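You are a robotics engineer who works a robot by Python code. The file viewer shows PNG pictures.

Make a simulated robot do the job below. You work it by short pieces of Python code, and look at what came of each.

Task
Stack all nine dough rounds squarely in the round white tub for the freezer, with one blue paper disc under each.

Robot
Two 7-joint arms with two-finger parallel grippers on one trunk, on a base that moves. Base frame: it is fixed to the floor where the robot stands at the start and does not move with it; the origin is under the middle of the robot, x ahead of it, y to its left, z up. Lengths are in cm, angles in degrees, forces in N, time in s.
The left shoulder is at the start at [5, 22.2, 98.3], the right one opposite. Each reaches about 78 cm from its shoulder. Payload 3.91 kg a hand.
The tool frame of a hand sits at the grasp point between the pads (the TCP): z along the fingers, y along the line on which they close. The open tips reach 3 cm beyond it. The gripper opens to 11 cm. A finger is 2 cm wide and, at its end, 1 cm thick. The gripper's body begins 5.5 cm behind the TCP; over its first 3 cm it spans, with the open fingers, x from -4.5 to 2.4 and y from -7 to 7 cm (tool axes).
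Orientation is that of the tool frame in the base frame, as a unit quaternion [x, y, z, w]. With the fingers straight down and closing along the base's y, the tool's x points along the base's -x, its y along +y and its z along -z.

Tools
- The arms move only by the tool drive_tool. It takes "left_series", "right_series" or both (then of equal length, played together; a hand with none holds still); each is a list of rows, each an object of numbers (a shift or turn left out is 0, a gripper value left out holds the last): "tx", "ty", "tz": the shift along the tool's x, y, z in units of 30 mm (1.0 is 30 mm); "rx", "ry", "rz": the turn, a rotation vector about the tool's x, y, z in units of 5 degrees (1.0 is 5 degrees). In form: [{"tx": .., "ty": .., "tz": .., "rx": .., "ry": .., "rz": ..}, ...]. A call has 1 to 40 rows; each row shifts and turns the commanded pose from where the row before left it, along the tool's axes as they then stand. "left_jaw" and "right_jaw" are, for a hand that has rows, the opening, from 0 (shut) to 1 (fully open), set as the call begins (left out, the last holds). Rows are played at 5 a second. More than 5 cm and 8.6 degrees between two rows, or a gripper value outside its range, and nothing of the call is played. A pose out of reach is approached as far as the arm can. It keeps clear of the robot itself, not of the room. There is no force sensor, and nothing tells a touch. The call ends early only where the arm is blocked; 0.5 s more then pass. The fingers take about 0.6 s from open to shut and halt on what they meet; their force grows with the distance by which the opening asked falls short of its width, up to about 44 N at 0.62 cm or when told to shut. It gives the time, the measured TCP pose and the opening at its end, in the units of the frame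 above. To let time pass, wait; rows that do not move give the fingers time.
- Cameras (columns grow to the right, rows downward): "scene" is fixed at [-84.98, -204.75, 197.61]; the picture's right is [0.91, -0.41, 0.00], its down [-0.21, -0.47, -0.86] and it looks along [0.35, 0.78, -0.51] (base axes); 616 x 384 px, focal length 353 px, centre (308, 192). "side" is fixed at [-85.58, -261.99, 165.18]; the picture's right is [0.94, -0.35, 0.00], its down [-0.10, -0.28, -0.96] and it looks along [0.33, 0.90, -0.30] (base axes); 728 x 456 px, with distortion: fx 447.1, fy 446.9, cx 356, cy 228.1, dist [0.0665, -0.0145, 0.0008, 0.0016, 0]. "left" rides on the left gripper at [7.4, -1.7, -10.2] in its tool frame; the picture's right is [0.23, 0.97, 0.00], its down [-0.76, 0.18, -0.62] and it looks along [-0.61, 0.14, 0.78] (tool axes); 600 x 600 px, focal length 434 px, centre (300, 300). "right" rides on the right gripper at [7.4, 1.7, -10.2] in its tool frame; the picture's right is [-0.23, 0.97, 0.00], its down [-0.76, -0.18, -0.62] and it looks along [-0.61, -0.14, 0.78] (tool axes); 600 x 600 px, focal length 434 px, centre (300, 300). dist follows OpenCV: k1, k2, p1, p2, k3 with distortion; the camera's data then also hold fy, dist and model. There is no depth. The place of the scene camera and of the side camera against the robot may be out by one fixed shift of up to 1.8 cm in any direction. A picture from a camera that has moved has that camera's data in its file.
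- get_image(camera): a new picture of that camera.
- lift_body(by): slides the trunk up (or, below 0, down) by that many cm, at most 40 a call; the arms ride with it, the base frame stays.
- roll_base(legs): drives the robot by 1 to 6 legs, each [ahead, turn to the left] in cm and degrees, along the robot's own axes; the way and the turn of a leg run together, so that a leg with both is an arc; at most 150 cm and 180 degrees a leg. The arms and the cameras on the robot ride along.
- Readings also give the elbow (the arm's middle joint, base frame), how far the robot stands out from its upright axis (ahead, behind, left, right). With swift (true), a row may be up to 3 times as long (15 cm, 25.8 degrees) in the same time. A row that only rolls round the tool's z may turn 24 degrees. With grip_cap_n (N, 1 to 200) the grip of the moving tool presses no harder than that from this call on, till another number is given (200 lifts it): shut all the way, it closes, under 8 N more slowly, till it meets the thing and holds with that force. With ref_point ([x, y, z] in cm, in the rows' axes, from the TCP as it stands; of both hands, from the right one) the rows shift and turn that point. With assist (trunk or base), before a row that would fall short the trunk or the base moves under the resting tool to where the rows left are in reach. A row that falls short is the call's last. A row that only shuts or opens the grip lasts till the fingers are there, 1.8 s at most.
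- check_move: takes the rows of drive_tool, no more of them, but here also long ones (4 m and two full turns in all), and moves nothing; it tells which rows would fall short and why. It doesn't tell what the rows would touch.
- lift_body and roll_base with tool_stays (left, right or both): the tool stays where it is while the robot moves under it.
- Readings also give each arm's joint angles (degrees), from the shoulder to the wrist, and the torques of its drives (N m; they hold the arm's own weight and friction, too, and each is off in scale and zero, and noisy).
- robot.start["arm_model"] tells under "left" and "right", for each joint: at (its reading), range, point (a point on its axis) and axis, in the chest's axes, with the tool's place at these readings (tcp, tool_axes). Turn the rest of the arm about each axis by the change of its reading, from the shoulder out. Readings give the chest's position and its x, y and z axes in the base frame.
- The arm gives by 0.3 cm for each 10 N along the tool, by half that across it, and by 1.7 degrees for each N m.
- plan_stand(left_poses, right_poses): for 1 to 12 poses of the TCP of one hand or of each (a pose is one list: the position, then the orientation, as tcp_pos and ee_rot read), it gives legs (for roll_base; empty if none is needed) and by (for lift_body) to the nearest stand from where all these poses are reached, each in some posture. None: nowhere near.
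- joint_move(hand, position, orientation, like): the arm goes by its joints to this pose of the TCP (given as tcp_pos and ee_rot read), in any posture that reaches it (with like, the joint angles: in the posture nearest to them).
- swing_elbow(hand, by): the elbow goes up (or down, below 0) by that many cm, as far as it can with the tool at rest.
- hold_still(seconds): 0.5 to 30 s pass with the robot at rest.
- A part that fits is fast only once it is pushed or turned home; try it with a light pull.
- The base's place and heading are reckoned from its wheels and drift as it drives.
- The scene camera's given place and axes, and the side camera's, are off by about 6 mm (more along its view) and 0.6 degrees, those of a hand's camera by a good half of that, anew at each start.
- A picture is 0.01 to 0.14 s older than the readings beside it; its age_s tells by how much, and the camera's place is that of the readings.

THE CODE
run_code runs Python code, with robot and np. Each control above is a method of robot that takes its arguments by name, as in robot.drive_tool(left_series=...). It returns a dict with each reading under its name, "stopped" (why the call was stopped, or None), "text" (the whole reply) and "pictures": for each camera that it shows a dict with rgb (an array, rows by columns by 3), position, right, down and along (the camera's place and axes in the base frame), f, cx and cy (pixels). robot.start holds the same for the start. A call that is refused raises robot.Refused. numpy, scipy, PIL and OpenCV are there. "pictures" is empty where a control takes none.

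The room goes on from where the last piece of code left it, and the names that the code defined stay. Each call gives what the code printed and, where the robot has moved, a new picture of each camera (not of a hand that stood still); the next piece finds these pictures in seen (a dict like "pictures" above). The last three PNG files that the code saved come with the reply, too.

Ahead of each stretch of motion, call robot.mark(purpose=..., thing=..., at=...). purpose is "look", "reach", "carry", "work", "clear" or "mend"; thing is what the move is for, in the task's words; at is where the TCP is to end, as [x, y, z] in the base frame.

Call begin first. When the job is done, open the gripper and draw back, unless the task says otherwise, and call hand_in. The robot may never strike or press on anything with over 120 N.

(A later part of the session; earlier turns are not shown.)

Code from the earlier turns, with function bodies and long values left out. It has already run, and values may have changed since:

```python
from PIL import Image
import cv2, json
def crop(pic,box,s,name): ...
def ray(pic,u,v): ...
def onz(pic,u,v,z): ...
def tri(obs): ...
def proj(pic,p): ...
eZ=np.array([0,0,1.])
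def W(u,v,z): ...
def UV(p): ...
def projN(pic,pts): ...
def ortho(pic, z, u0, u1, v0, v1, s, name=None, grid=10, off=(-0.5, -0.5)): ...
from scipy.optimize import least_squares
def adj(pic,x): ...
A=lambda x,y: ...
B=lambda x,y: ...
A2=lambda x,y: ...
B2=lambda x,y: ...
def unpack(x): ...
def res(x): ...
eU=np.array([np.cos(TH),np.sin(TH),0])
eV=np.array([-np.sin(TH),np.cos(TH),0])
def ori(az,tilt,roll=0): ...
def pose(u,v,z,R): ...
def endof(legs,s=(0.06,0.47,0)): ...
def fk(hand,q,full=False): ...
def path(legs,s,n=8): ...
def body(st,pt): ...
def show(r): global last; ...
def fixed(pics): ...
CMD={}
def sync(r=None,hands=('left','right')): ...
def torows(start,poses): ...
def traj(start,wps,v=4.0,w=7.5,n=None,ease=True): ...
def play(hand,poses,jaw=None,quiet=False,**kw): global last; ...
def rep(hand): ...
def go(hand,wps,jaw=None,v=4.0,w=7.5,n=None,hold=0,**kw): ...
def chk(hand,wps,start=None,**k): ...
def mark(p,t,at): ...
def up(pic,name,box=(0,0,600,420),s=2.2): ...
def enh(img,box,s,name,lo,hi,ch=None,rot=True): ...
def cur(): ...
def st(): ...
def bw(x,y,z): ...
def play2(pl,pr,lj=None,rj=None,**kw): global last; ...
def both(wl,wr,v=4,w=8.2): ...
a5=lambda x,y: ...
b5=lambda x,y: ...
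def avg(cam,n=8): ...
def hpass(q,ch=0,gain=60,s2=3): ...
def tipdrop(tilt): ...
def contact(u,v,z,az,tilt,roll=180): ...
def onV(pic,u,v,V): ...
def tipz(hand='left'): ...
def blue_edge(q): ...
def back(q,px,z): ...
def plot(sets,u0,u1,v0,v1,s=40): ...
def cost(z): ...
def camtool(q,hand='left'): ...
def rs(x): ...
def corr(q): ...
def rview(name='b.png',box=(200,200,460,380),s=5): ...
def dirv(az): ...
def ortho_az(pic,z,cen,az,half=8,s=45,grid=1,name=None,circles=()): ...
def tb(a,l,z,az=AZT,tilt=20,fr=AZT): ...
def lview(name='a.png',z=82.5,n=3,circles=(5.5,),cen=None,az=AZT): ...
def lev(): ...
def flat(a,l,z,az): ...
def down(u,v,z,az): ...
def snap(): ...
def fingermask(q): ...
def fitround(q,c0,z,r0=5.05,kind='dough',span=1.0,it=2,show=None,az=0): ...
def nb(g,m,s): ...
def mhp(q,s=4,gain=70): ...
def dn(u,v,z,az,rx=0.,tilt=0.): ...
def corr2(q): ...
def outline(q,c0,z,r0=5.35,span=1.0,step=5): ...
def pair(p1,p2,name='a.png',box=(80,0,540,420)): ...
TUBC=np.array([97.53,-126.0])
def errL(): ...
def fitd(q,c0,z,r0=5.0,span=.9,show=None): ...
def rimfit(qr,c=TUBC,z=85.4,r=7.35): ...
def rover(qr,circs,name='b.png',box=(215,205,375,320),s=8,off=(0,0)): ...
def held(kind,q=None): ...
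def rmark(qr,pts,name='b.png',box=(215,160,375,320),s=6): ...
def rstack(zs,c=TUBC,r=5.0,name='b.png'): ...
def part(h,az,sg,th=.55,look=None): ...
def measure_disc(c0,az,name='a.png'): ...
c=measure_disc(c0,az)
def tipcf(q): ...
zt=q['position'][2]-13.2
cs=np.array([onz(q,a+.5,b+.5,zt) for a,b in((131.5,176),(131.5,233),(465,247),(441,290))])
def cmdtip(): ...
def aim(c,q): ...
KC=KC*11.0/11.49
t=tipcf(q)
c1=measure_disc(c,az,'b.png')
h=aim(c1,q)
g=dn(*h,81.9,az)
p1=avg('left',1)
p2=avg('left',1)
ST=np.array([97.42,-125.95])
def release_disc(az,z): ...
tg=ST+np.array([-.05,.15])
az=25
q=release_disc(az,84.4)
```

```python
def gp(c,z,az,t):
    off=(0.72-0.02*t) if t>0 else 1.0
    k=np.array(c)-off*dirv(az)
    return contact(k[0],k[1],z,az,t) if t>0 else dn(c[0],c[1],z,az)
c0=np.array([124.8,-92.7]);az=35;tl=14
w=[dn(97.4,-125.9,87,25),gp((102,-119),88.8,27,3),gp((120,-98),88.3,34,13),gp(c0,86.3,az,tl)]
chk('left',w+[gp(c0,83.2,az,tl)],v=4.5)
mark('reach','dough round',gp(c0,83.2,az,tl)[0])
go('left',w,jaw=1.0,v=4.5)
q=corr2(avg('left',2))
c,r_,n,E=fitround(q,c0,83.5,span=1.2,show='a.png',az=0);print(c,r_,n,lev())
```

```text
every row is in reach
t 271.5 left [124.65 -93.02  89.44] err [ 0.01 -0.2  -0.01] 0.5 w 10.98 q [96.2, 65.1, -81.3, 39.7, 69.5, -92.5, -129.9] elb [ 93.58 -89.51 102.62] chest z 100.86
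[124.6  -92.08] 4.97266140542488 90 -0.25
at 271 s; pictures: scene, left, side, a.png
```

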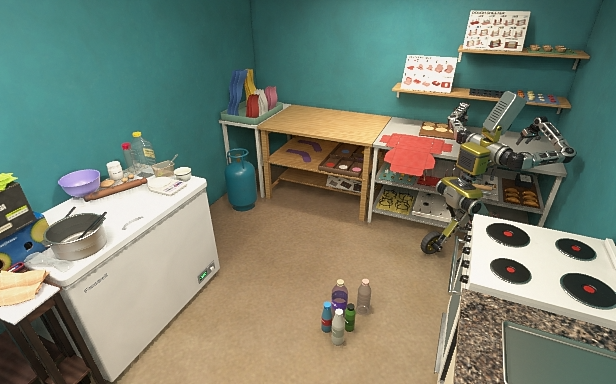

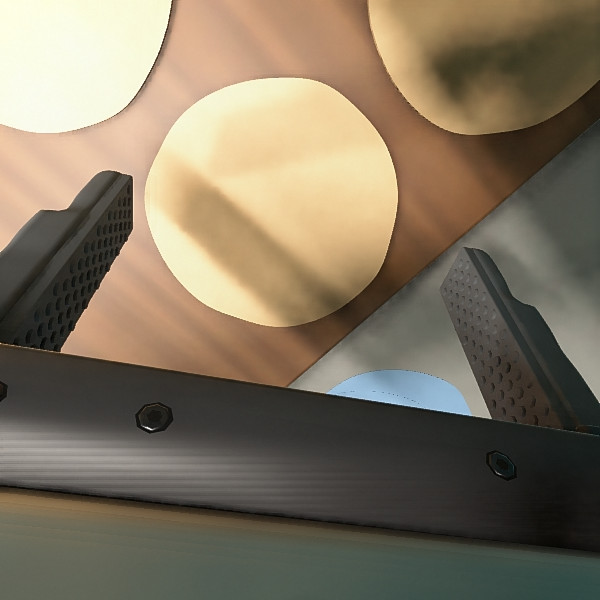

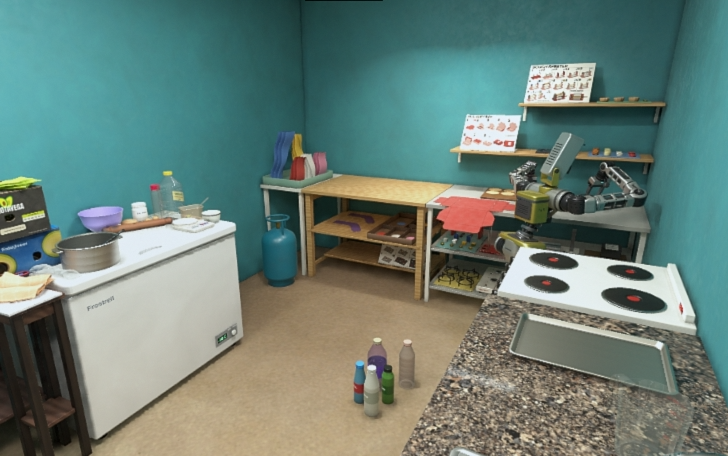

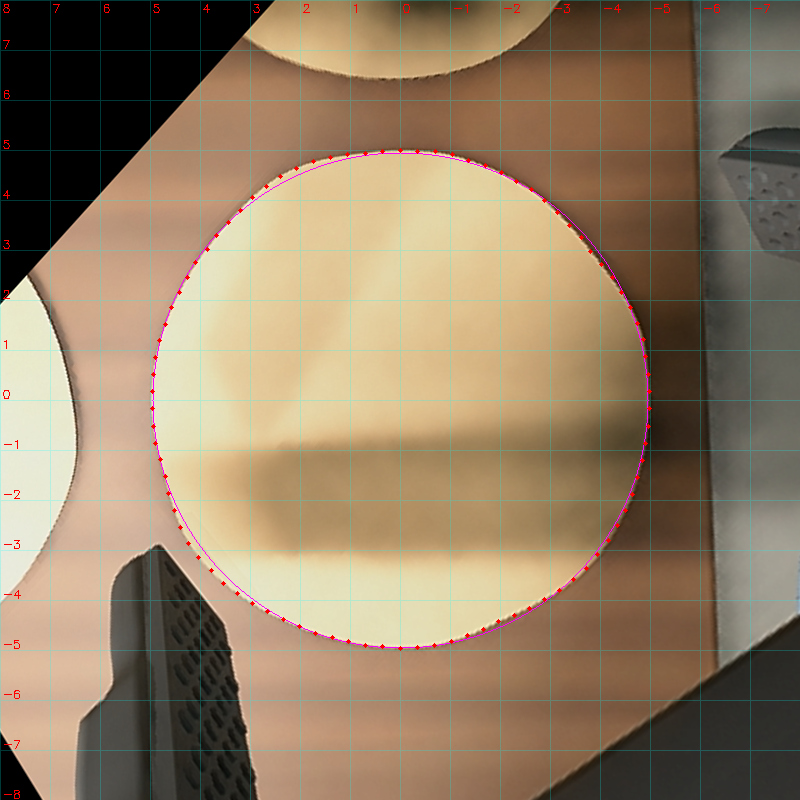

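```python
def pick_dough(c,q,az,tl):
    h=aim(c,q);g=gp(h,83.2,az,tl)
    go('left',[gp(h,84.3,az,tl),g],v=1.6);print('lev',lev())
    p1=avg('left',1)
    go('left',[g],jaw=0.62,quiet=True)
    go('left',[g],jaw=0.18,hold=1)
    pair(p1,avg('left',1));return h
h=pick_dough(c,q,az,tl)
```

```text
t 272.5 left [124.53 -91.97  86.58] err [ 0.07 -0.06  0.23] 0.3 w 10.98 q [91.3, 68.1, -80.7, 42.9, 71.4, -88.7, -128.5] elb [ 93.12 -88.06 101.39] chest z 100.88
lev 0.0
t 274.4 left [124.47 -92.05  86.57] err [ 0.   -0.13  0.22] 0.5 w 1.9 q [91.3, 68.0, -80.5, 42.5, 71.6, -89.0, -128.9] elb [ 93.14 -88.27 101.55] chest z 100.86
at 274 s; pictures: scene, left, side, a.png
```

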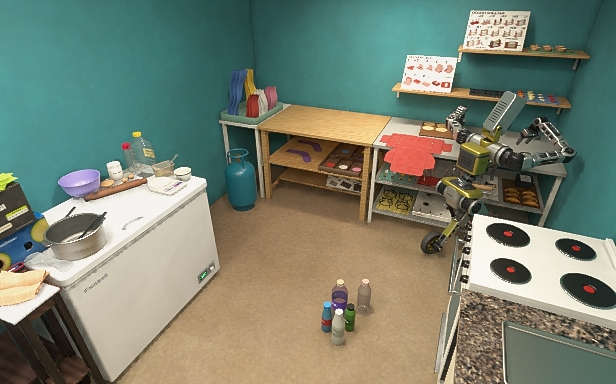

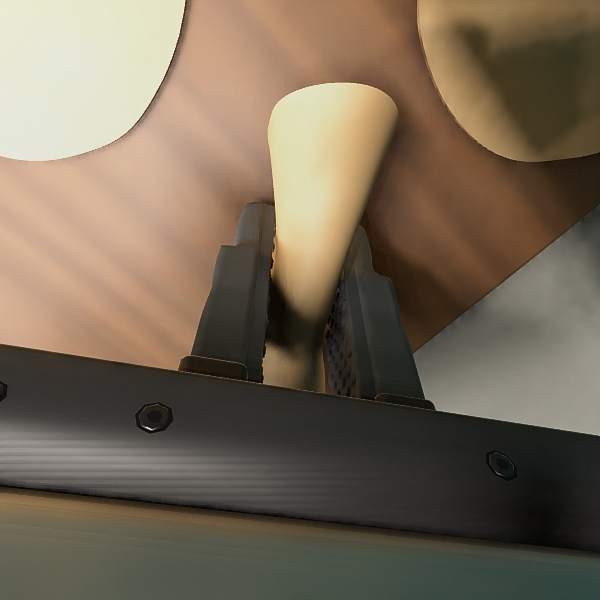

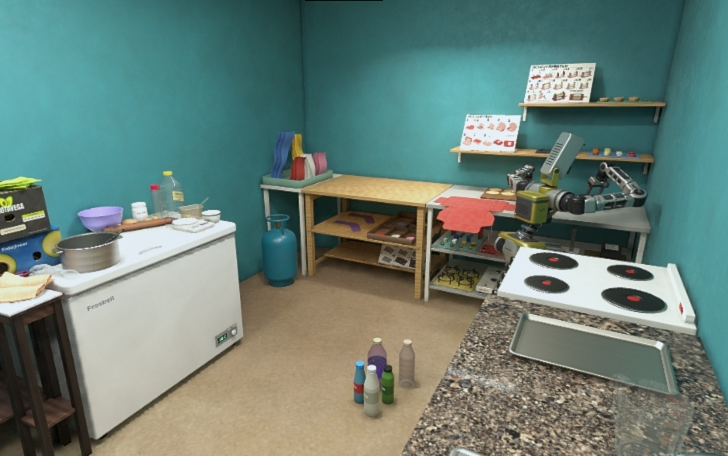

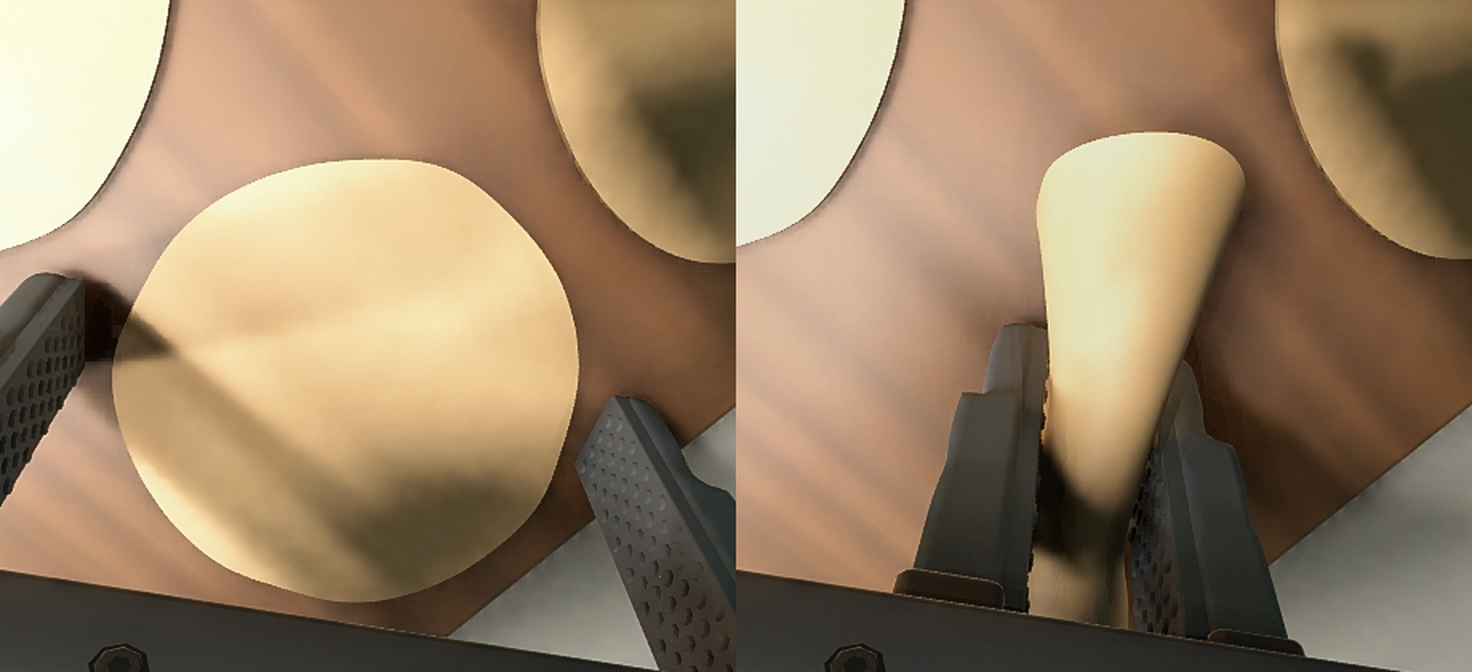

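```python
def carry_dough(h,az,tl,az2,z):
    tg=ST+np.array([-.05,.05]);h=np.array(h);d=(tg-h)/np.linalg.norm(tg-h)
    mark('carry','dough round',gp(tg,z,az2,tl)[0])
    zc=max(88.0,z+3.5)
    go('left',[gp(h,85,az,tl),gp(h+4.5*d,zc,az+(az2-az)*.1,tl),gp(tg-5*d,zc+.2,az+(az2-az)*.9,tl),gp(tg,z+1.6,az2,tl)],v=3.4)
def release_dough(az,tl,z,fwd=0.1):
    q=corr2(avg('left',1));p1=q
    a=q['f32'][150:260,290:330].reshape(-1,3).mean(0);assert a[0]>a[2]+15,a
    g=gp(aim(ST+fwd*dirv(az),q),z,az,tl)
    go('left',[g],v=1.2,quiet=True)
    p2=avg('left',1)
    go('left',[g],jaw=0.95,hold=1)
    q=corr2(avg('left',2));print('tips',tipcf(q))
    for zz in(z-.7,z-.3): print(round(zz,1),fitd(q,TUBC,zz)[:3])
    pair(p2,q);return q
carry_dough(h,az,tl,25,84.15)
q=release_dough(25,tl,84.15)
rstack((83.4,84.0))
```

```text
t 278.2 left [  97.19 -126.35   89.15] err [-0.01 -0.37  0.25] 0.6 w 2.31 q [98.8, 45.3, -88.2, 98.9, 85.6, -104.2, -60.2] elb [ 94.8  -99.69 103.68] chest z 100.37
t 280.4 left [  97.67 -125.97   87.56] err [ 0.22 -0.1   0.26] 0.4 w 10.43 q [97.0, 46.0, -88.9, 99.4, 84.1, -102.5, -60.3] elb [ 95.01 -99.33 102.96] chest z 100.37
tips [  98.14 -125.67   84.58]
83.5 (array([  96.76, -124.44]), np.float64(5.006765240875741), 77)
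83.9 (array([  96.88, -124.38]), np.float64(4.876008141731875), 77)
at 280 s; pictures: scene, left, side, a.png, b.png
```

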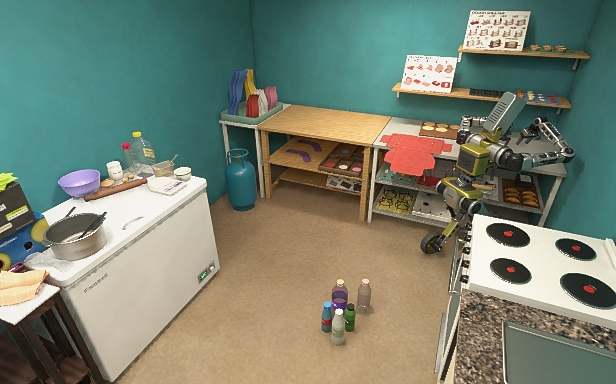

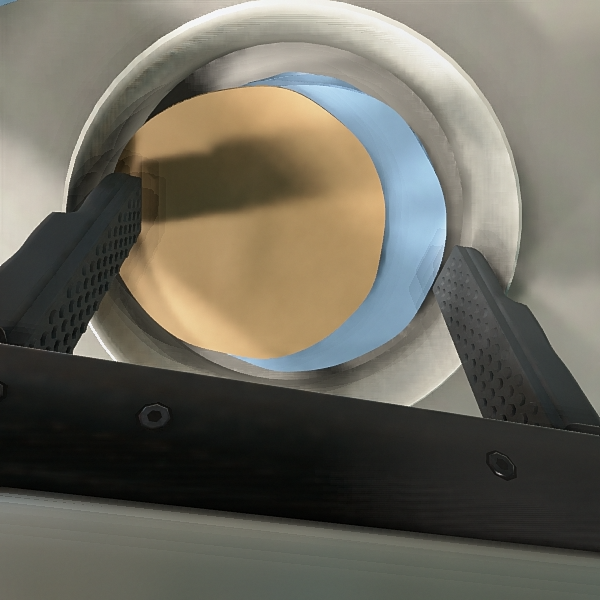

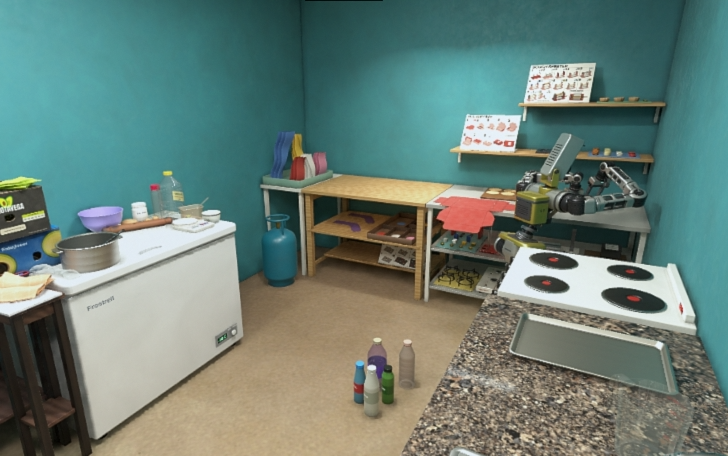

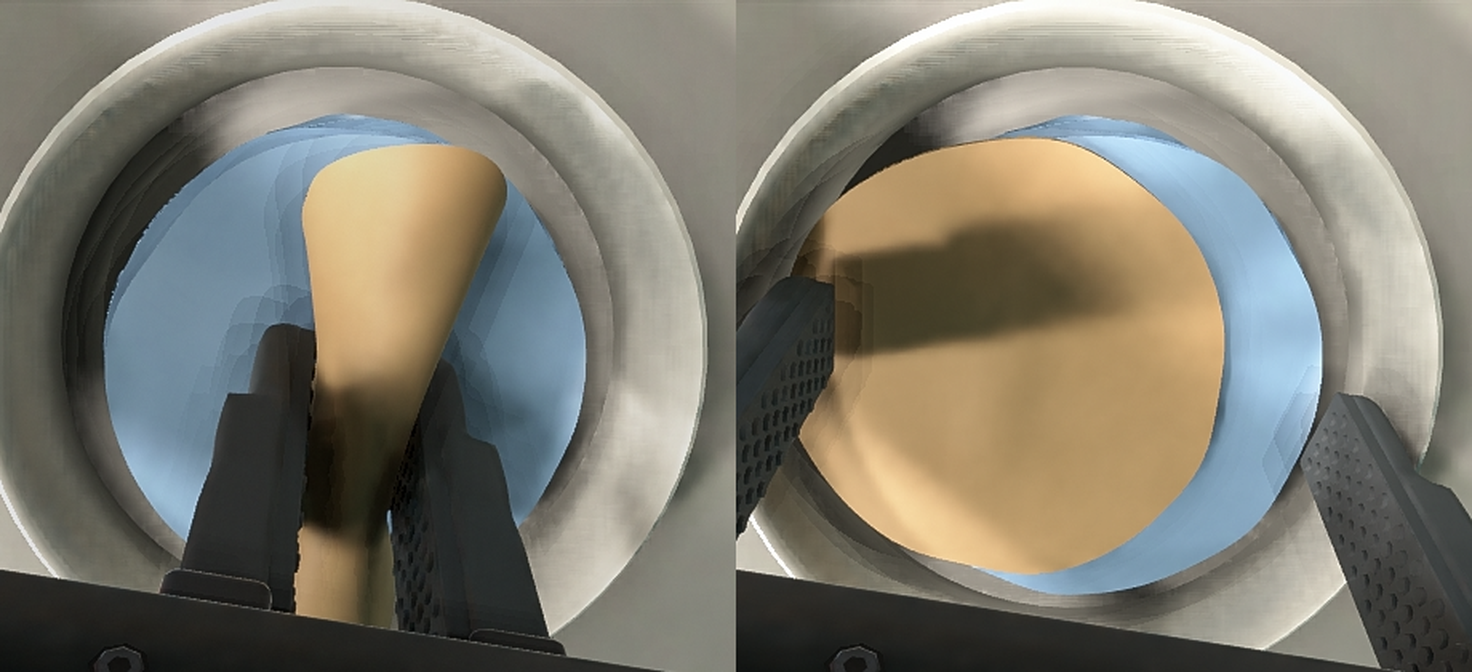

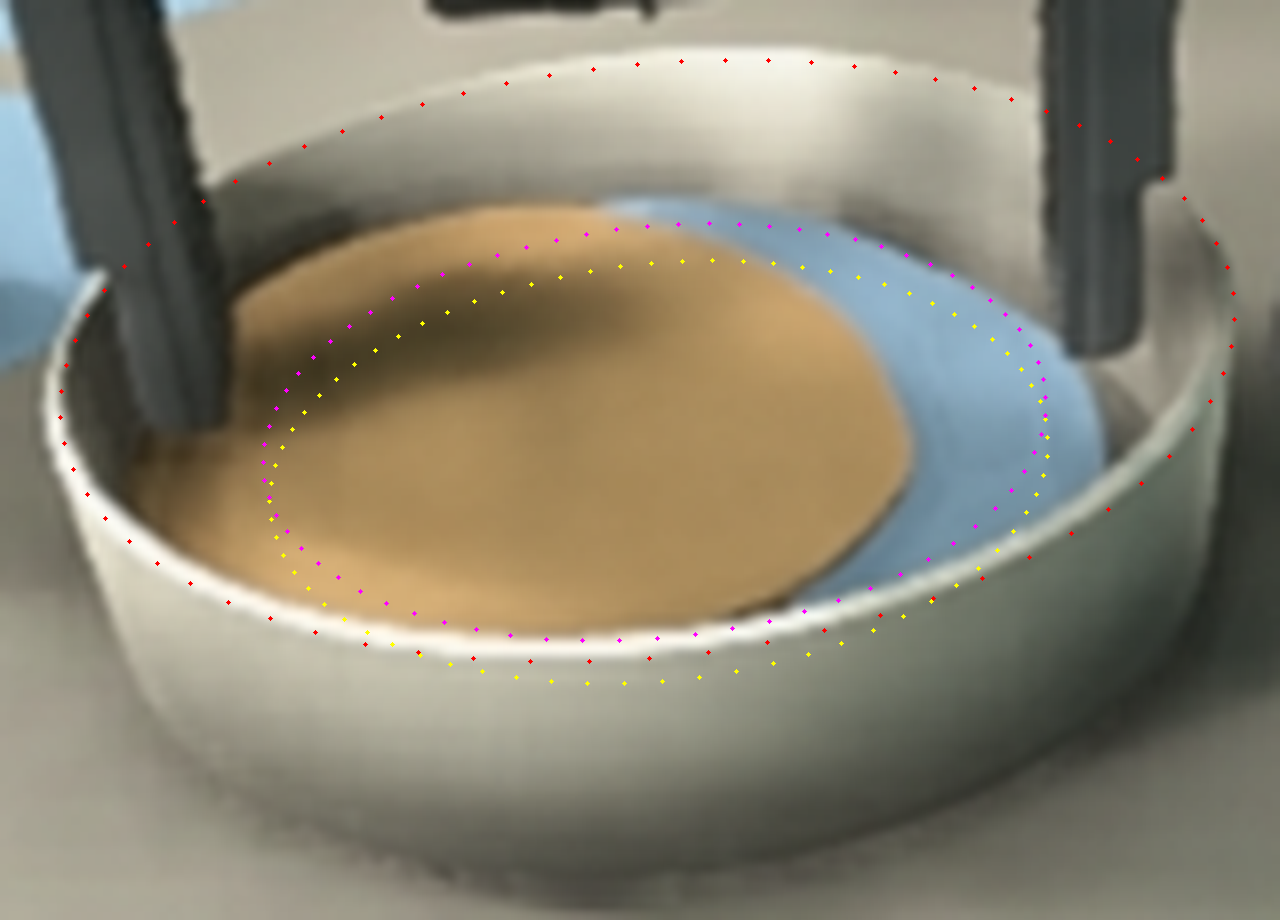

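```python
L=dirv(113.6);az=24
k=ST+3.0*L
mark('mend','dough round',dn(*(k-1.6*L),83.8,az)[0])
go('left',[gp(cmdtip()[:2]-.5*dirv(25),84.9,25,11)],v=1.5,quiet=True)
go('left',[dn(*k,84.9,az),dn(*k,84.25,az)],jaw=0.08,v=1.2)
def stack(z=83.7,name='a.png',n=3,c0=None):
    q=corr2(avg('left',n))
    d=fitd(q,ST if c0 is None else c0,z,span=1.2);b=fitround(q,ST,z-.3,5.35,'blue',span=.7)
    print('tips',tipcf(q),'dough',(d[0]-ST).round(2),round(d[1],2),d[2],'paper',(b[0]-ST).round(2),round(b[1],2),b[2])
    if name: ortho_az(q,z,ST,24,8,50,name=name,circles=(5.0,))
    return q,d[0]
q,cd=stack(c0=ST+1.65*L)
rstack((83.4,84.0))
```

```text
t 282.2 left [  96.38 -123.34   87.22] err [ 0.16 -0.14 -0.03] 0.3 w 0.96 q [93.7, 54.8, -83.6, 102.0, 94.3, -98.5, -65.4] elb [ 94.78 -94.65 101.8 ] chest z 100.37
tips [  96.03 -123.17   84.35] dough [-0.82  1.73] 4.88 62 paper [-0.08  0.26] 5.57 46
at 282 s; pictures: scene, left, side, a.png, b.png
```

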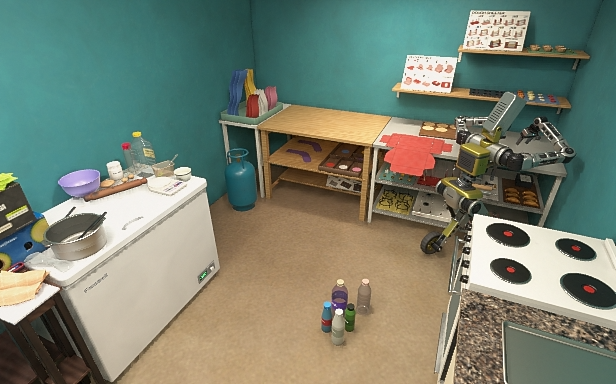

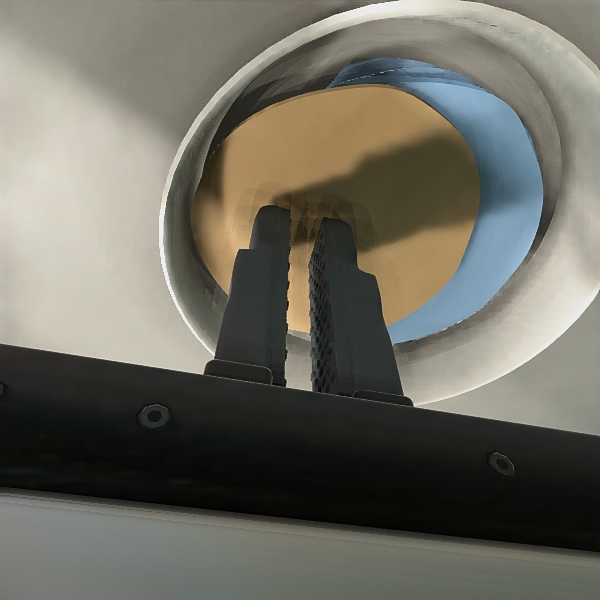

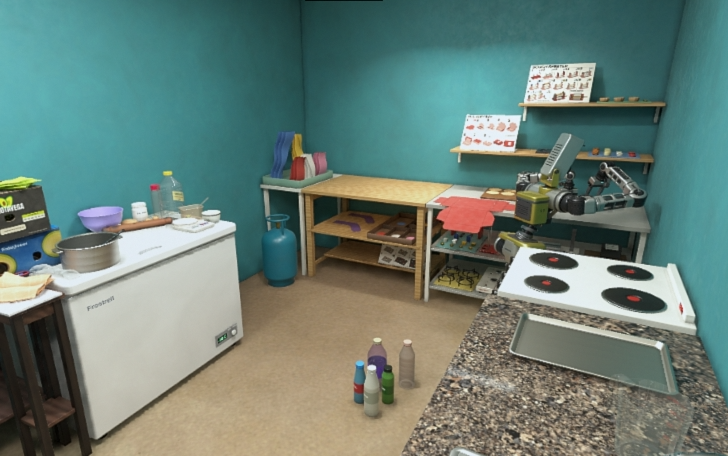

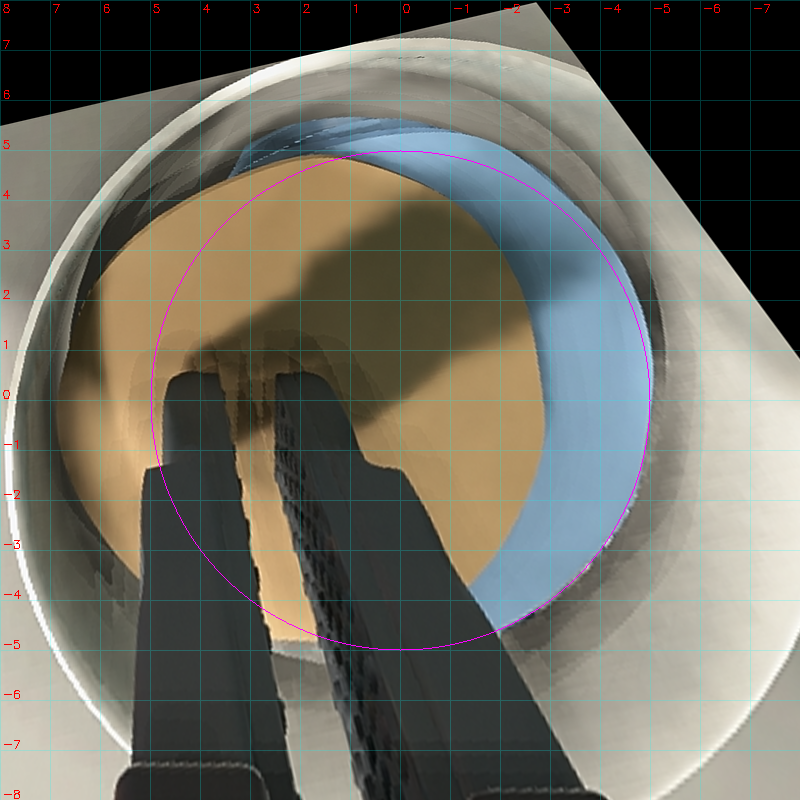

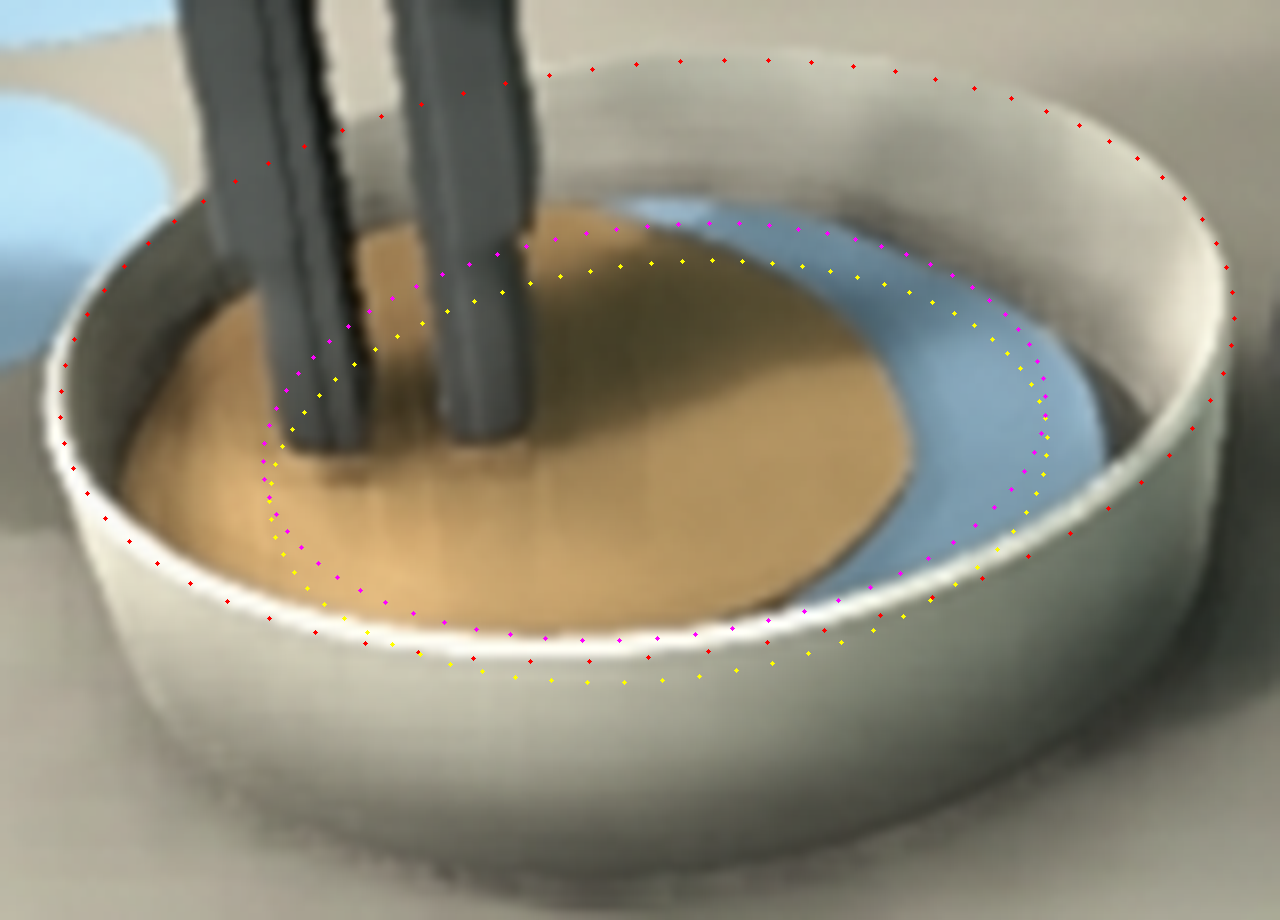

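```python
def redges():
    qr=avg('right',4);f=qr['f32'];g=np.log(f[...,0]+8)-np.log(f[...,2]+8)
    row=g[260:264].mean(0)   # picture is upside down: the tub's right side has low columns
    xs=np.arange(225,300);r=row[xs]
    blue=xs[r<-0.08];dough=xs[r>0.35]
    def cross(lv,sg,x0):
        for x in range(x0,300):
            if sg*row[x]<sg*lv<=sg*row[x+1]: return x+(lv-row[x])/(row[x+1]-row[x])
    a=cross(-0.1,-1,228);b=cross(0.2,1,int(a))
    print('paper edge %.2f dough edge %.2f px (9.8 px/cm; smaller = to the right)'%(a,b));return a,b
redges()
zz=83.68
go('left',[dn(*k,zz,az)],v=.3,quiet=True);redges()
go('left',[dn(*(k-.5*L),zz,az)],v=.25);redges()
rstack((83.4,84.0))
```

```text
paper edge 236.11 dough edge 261.06 px (9.8 px/cm; smaller = to the right)
paper edge 236.36 dough edge 261.26 px (9.8 px/cm; smaller = to the right)
t 284.2 left [  96.49 -123.74   86.88] err [ 0.07 -0.08  0.2 ] 0.2 w 0.92 q [93.4, 54.1, -84.9, 101.2, 93.7, -97.1, -65.6] elb [ 94.46 -95.08 102.06] chest z 100.68
paper edge 236.09 dough edge 260.87 px (9.8 px/cm; smaller = to the right)
at 284 s; pictures: scene, left, side, b.png
```

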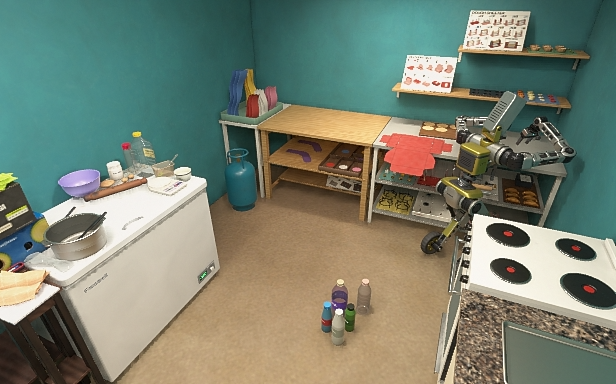

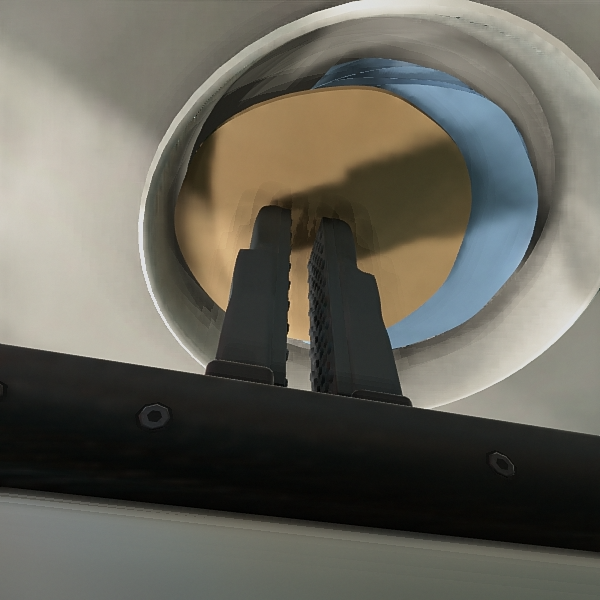

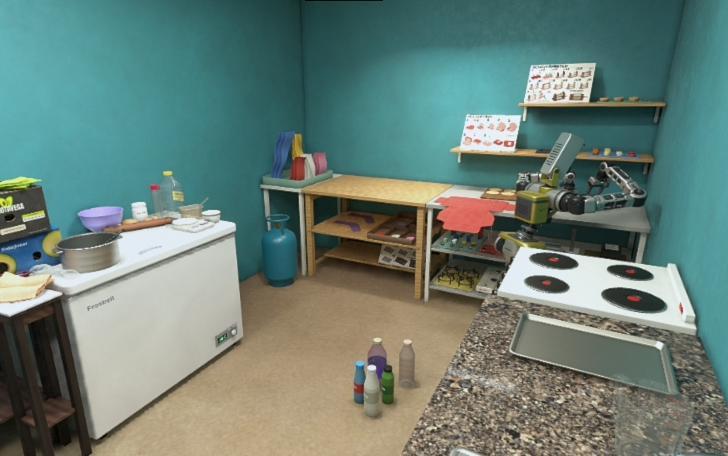

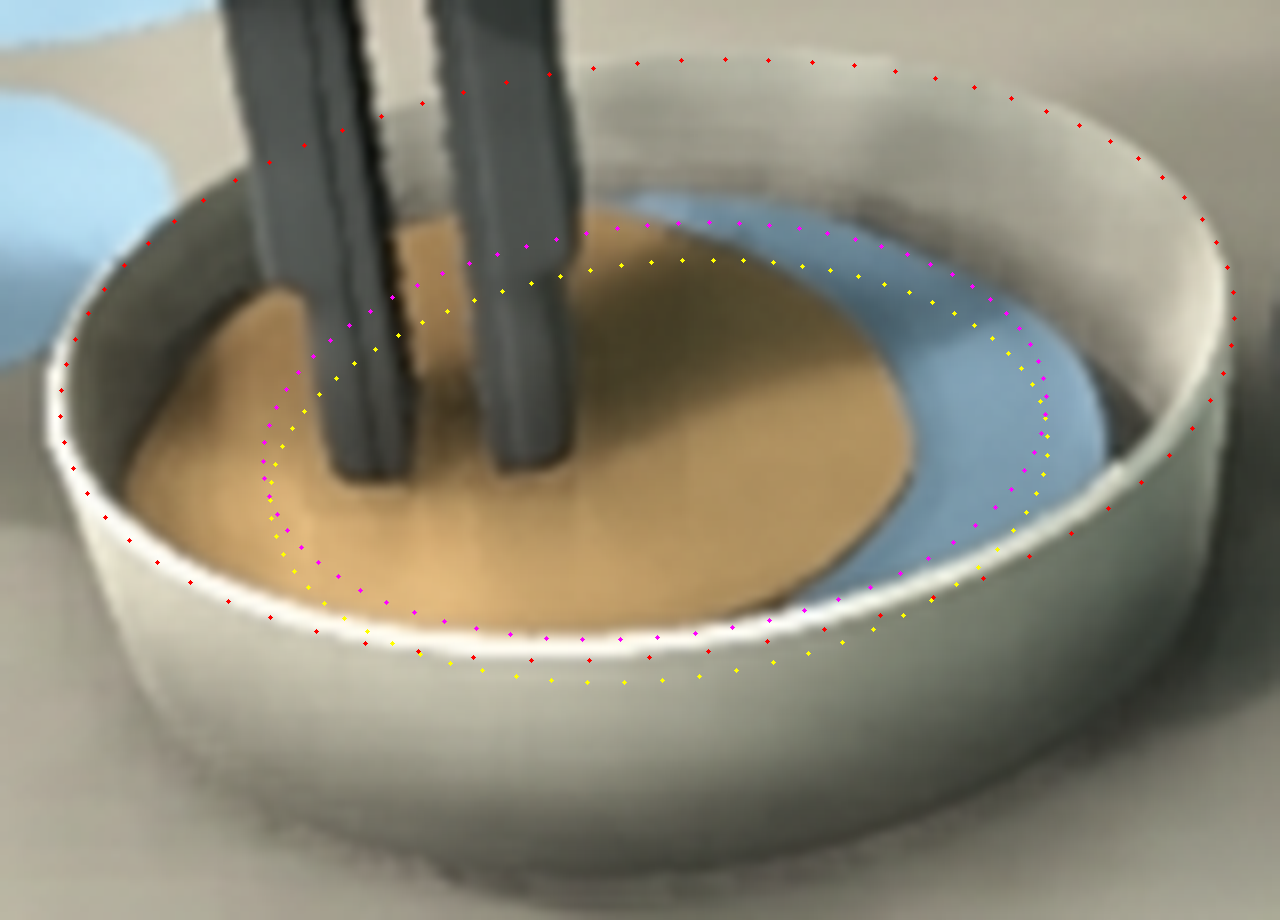

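```python
zz=83.48
go('left',[dn(*(k-.5*L),zz,az),dn(*(k-1.0*L),zz,az)],v=.25);redges()
rstack((83.4,84.0))
```

```text
t 285.3 left [  96.49 -124.06   86.66] err [-0.13  0.06  0.18] 0.2 w 0.92 q [93.1, 53.5, -84.9, 100.3, 93.4, -97.0, -66.0] elb [ 94.6  -95.58 101.73] chest z 100.66
paper edge 234.89 dough edge 257.76 px (9.8 px/cm; smaller = to the right)
at 285 s; pictures: scene, left, side, b.png
```

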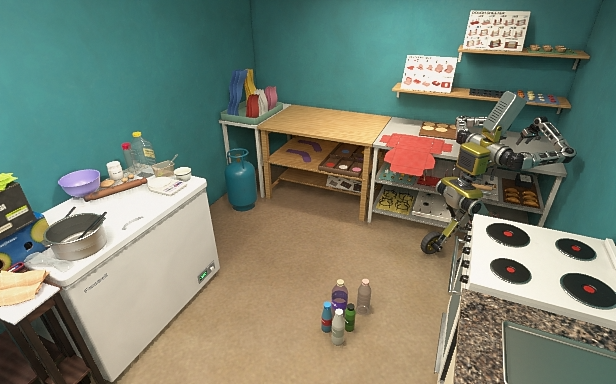

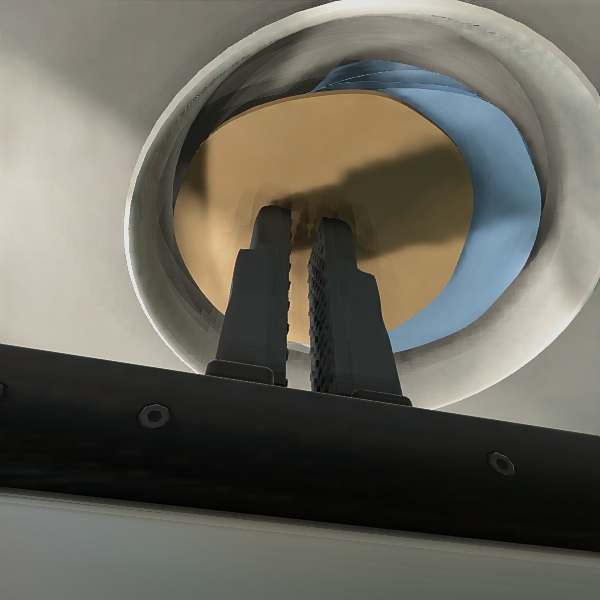

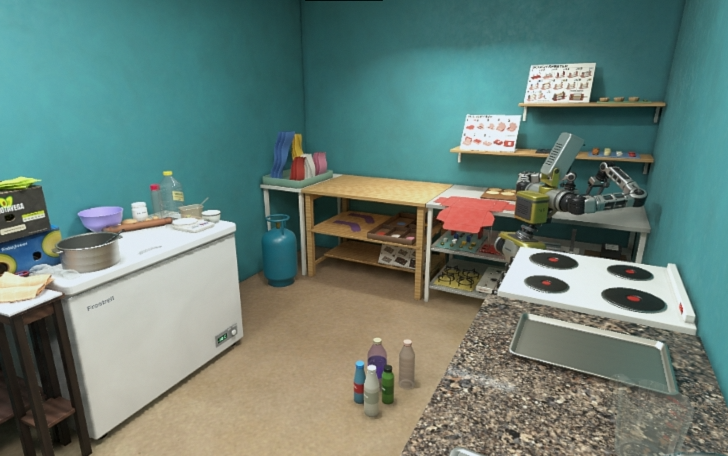

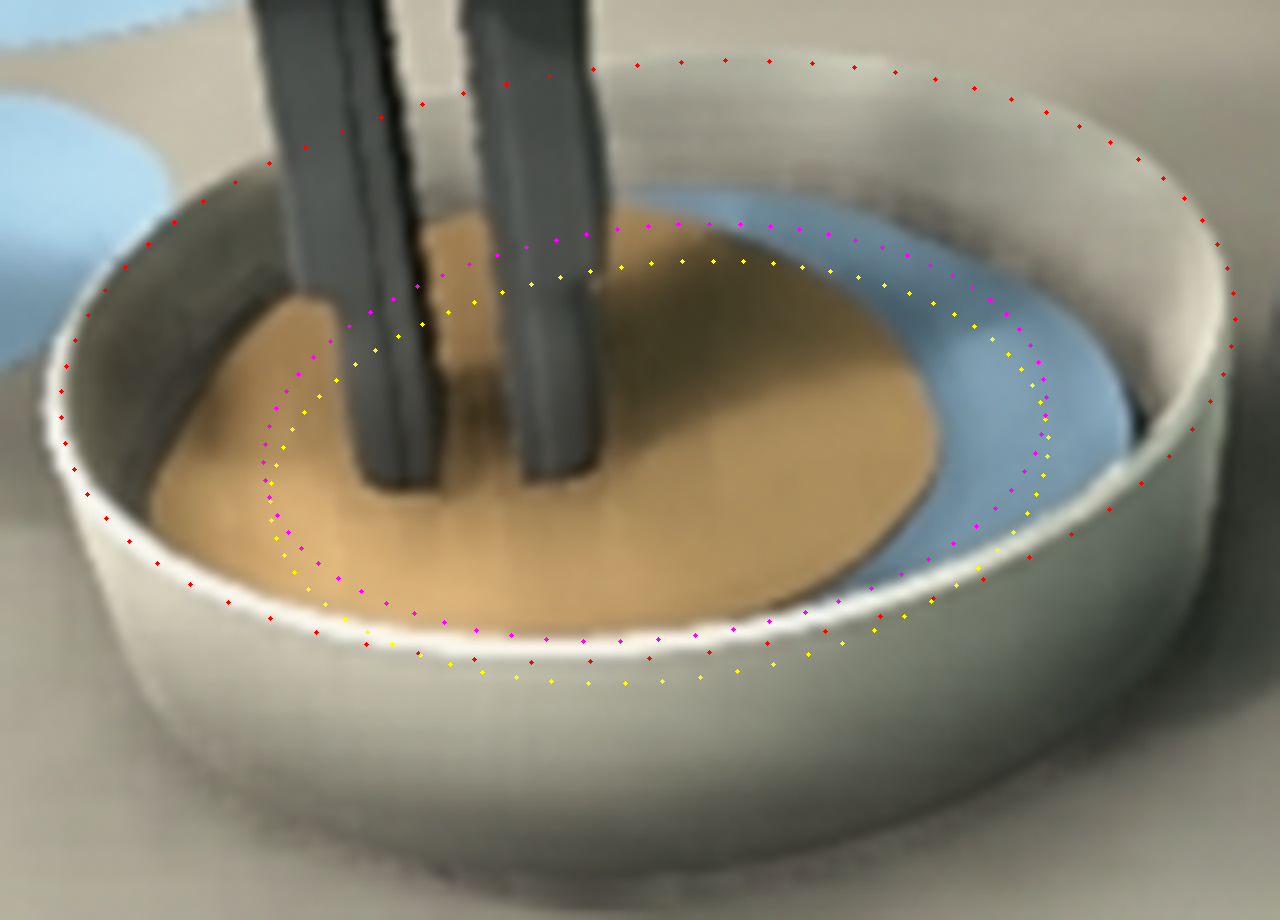

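```python
q2=corr2(avg('left',8))
def tubc(q,z=85.4,r=7.3):
    f=q['f32'].mean(2);g=cv2.GaussianBlur(np.log(f+8).astype('f4'),(0,0),.6);fm=fingermask(q)
    th=np.radians(np.arange(0,360,3));rr=np.arange(r-.7,r+.7,.02)
    uv=TUBC+rr[None,:,None]*np.stack([np.cos(th),np.sin(th)],-1)[:,None,:]
    x,y=projN(q,uv[...,:1]*eU+uv[...,1:]*eV+z*eZ)
    ok=((x>2)&(x<597)&(y>2)&(y<597));ok&=fm[np.clip(y,0,599).astype(int),np.clip(x,0,599).astype(int)]==0
    s=cv2.remap(g,(x-.5).astype('f4'),(y-.5).astype('f4'),cv2.INTER_LINEAR)
    d=s[:,:-4]-s[:,4:];good=ok.all(1)&(d.max(1)>.05);E_=uv[np.arange(len(th)),d.argmax(1)+2][good]
    sol=least_squares(lambda x:np.r_[np.linalg.norm(E_-x[:2],axis=1)-x[2],(x[2]-7.35)*1.5],np.r_[TUBC,7.35],loss='cauchy',f_scale=.05)
    return sol.x,int((np.abs(sol.fun)<.1).sum())
print(tubc(q2))
def gam(im): return (255*(im/255.)**.7).astype('u1')
a=gam(ortho_az(q,83.2,ST+3.5*dirv(24),24,5,75));b=gam(ortho_az(q2,83.2,ST+3.5*dirv(24),24,5,75))
Image.fromarray(np.hstack([a,b])).save('a.png')
```

```text
(array([  97.36, -125.98,    7.29]), 43)
at 285 s; pictures: a.png
```

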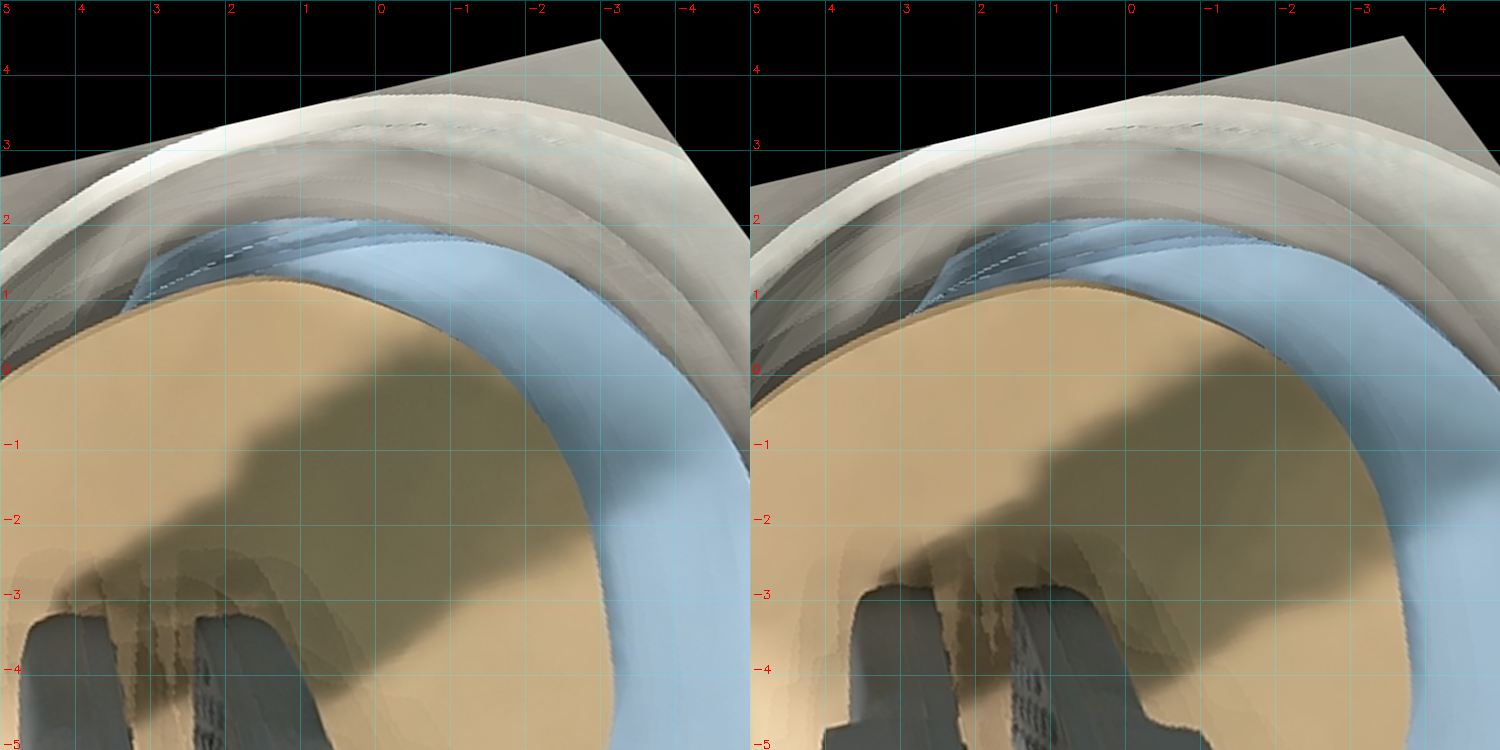

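```python
go('left',[dn(*(k-1.75*L),zz,az)],v=.3);redges()
go('left',[dn(*(k-1.75*L),84.7,az)],v=1,quiet=True)
q,cd=stack(z=83.4,c0=ST+.7*L);print(tubc(q))
rstack((83.4,84.0))
```

```text
t 286.3 left [  97.03 -124.88   86.65] err [ 0.11 -0.08  0.17] 0.3 w 0.92 q [93.0, 52.0, -84.9, 98.4, 93.2, -97.0, -66.4] elb [ 94.79 -96.06 101.89] chest z 100.66
paper edge 235.01 dough edge 250.81 px (9.8 px/cm; smaller = to the right)
tips [  96.95 -124.82   84.89] dough [-0.45  0.53] 5.01 63 paper [ 0.01 -0.81] 5.83 38
(array([  97.43, -125.94,    7.27]), 58)
at 287 s; pictures: scene, left, side, a.png, b.png
```

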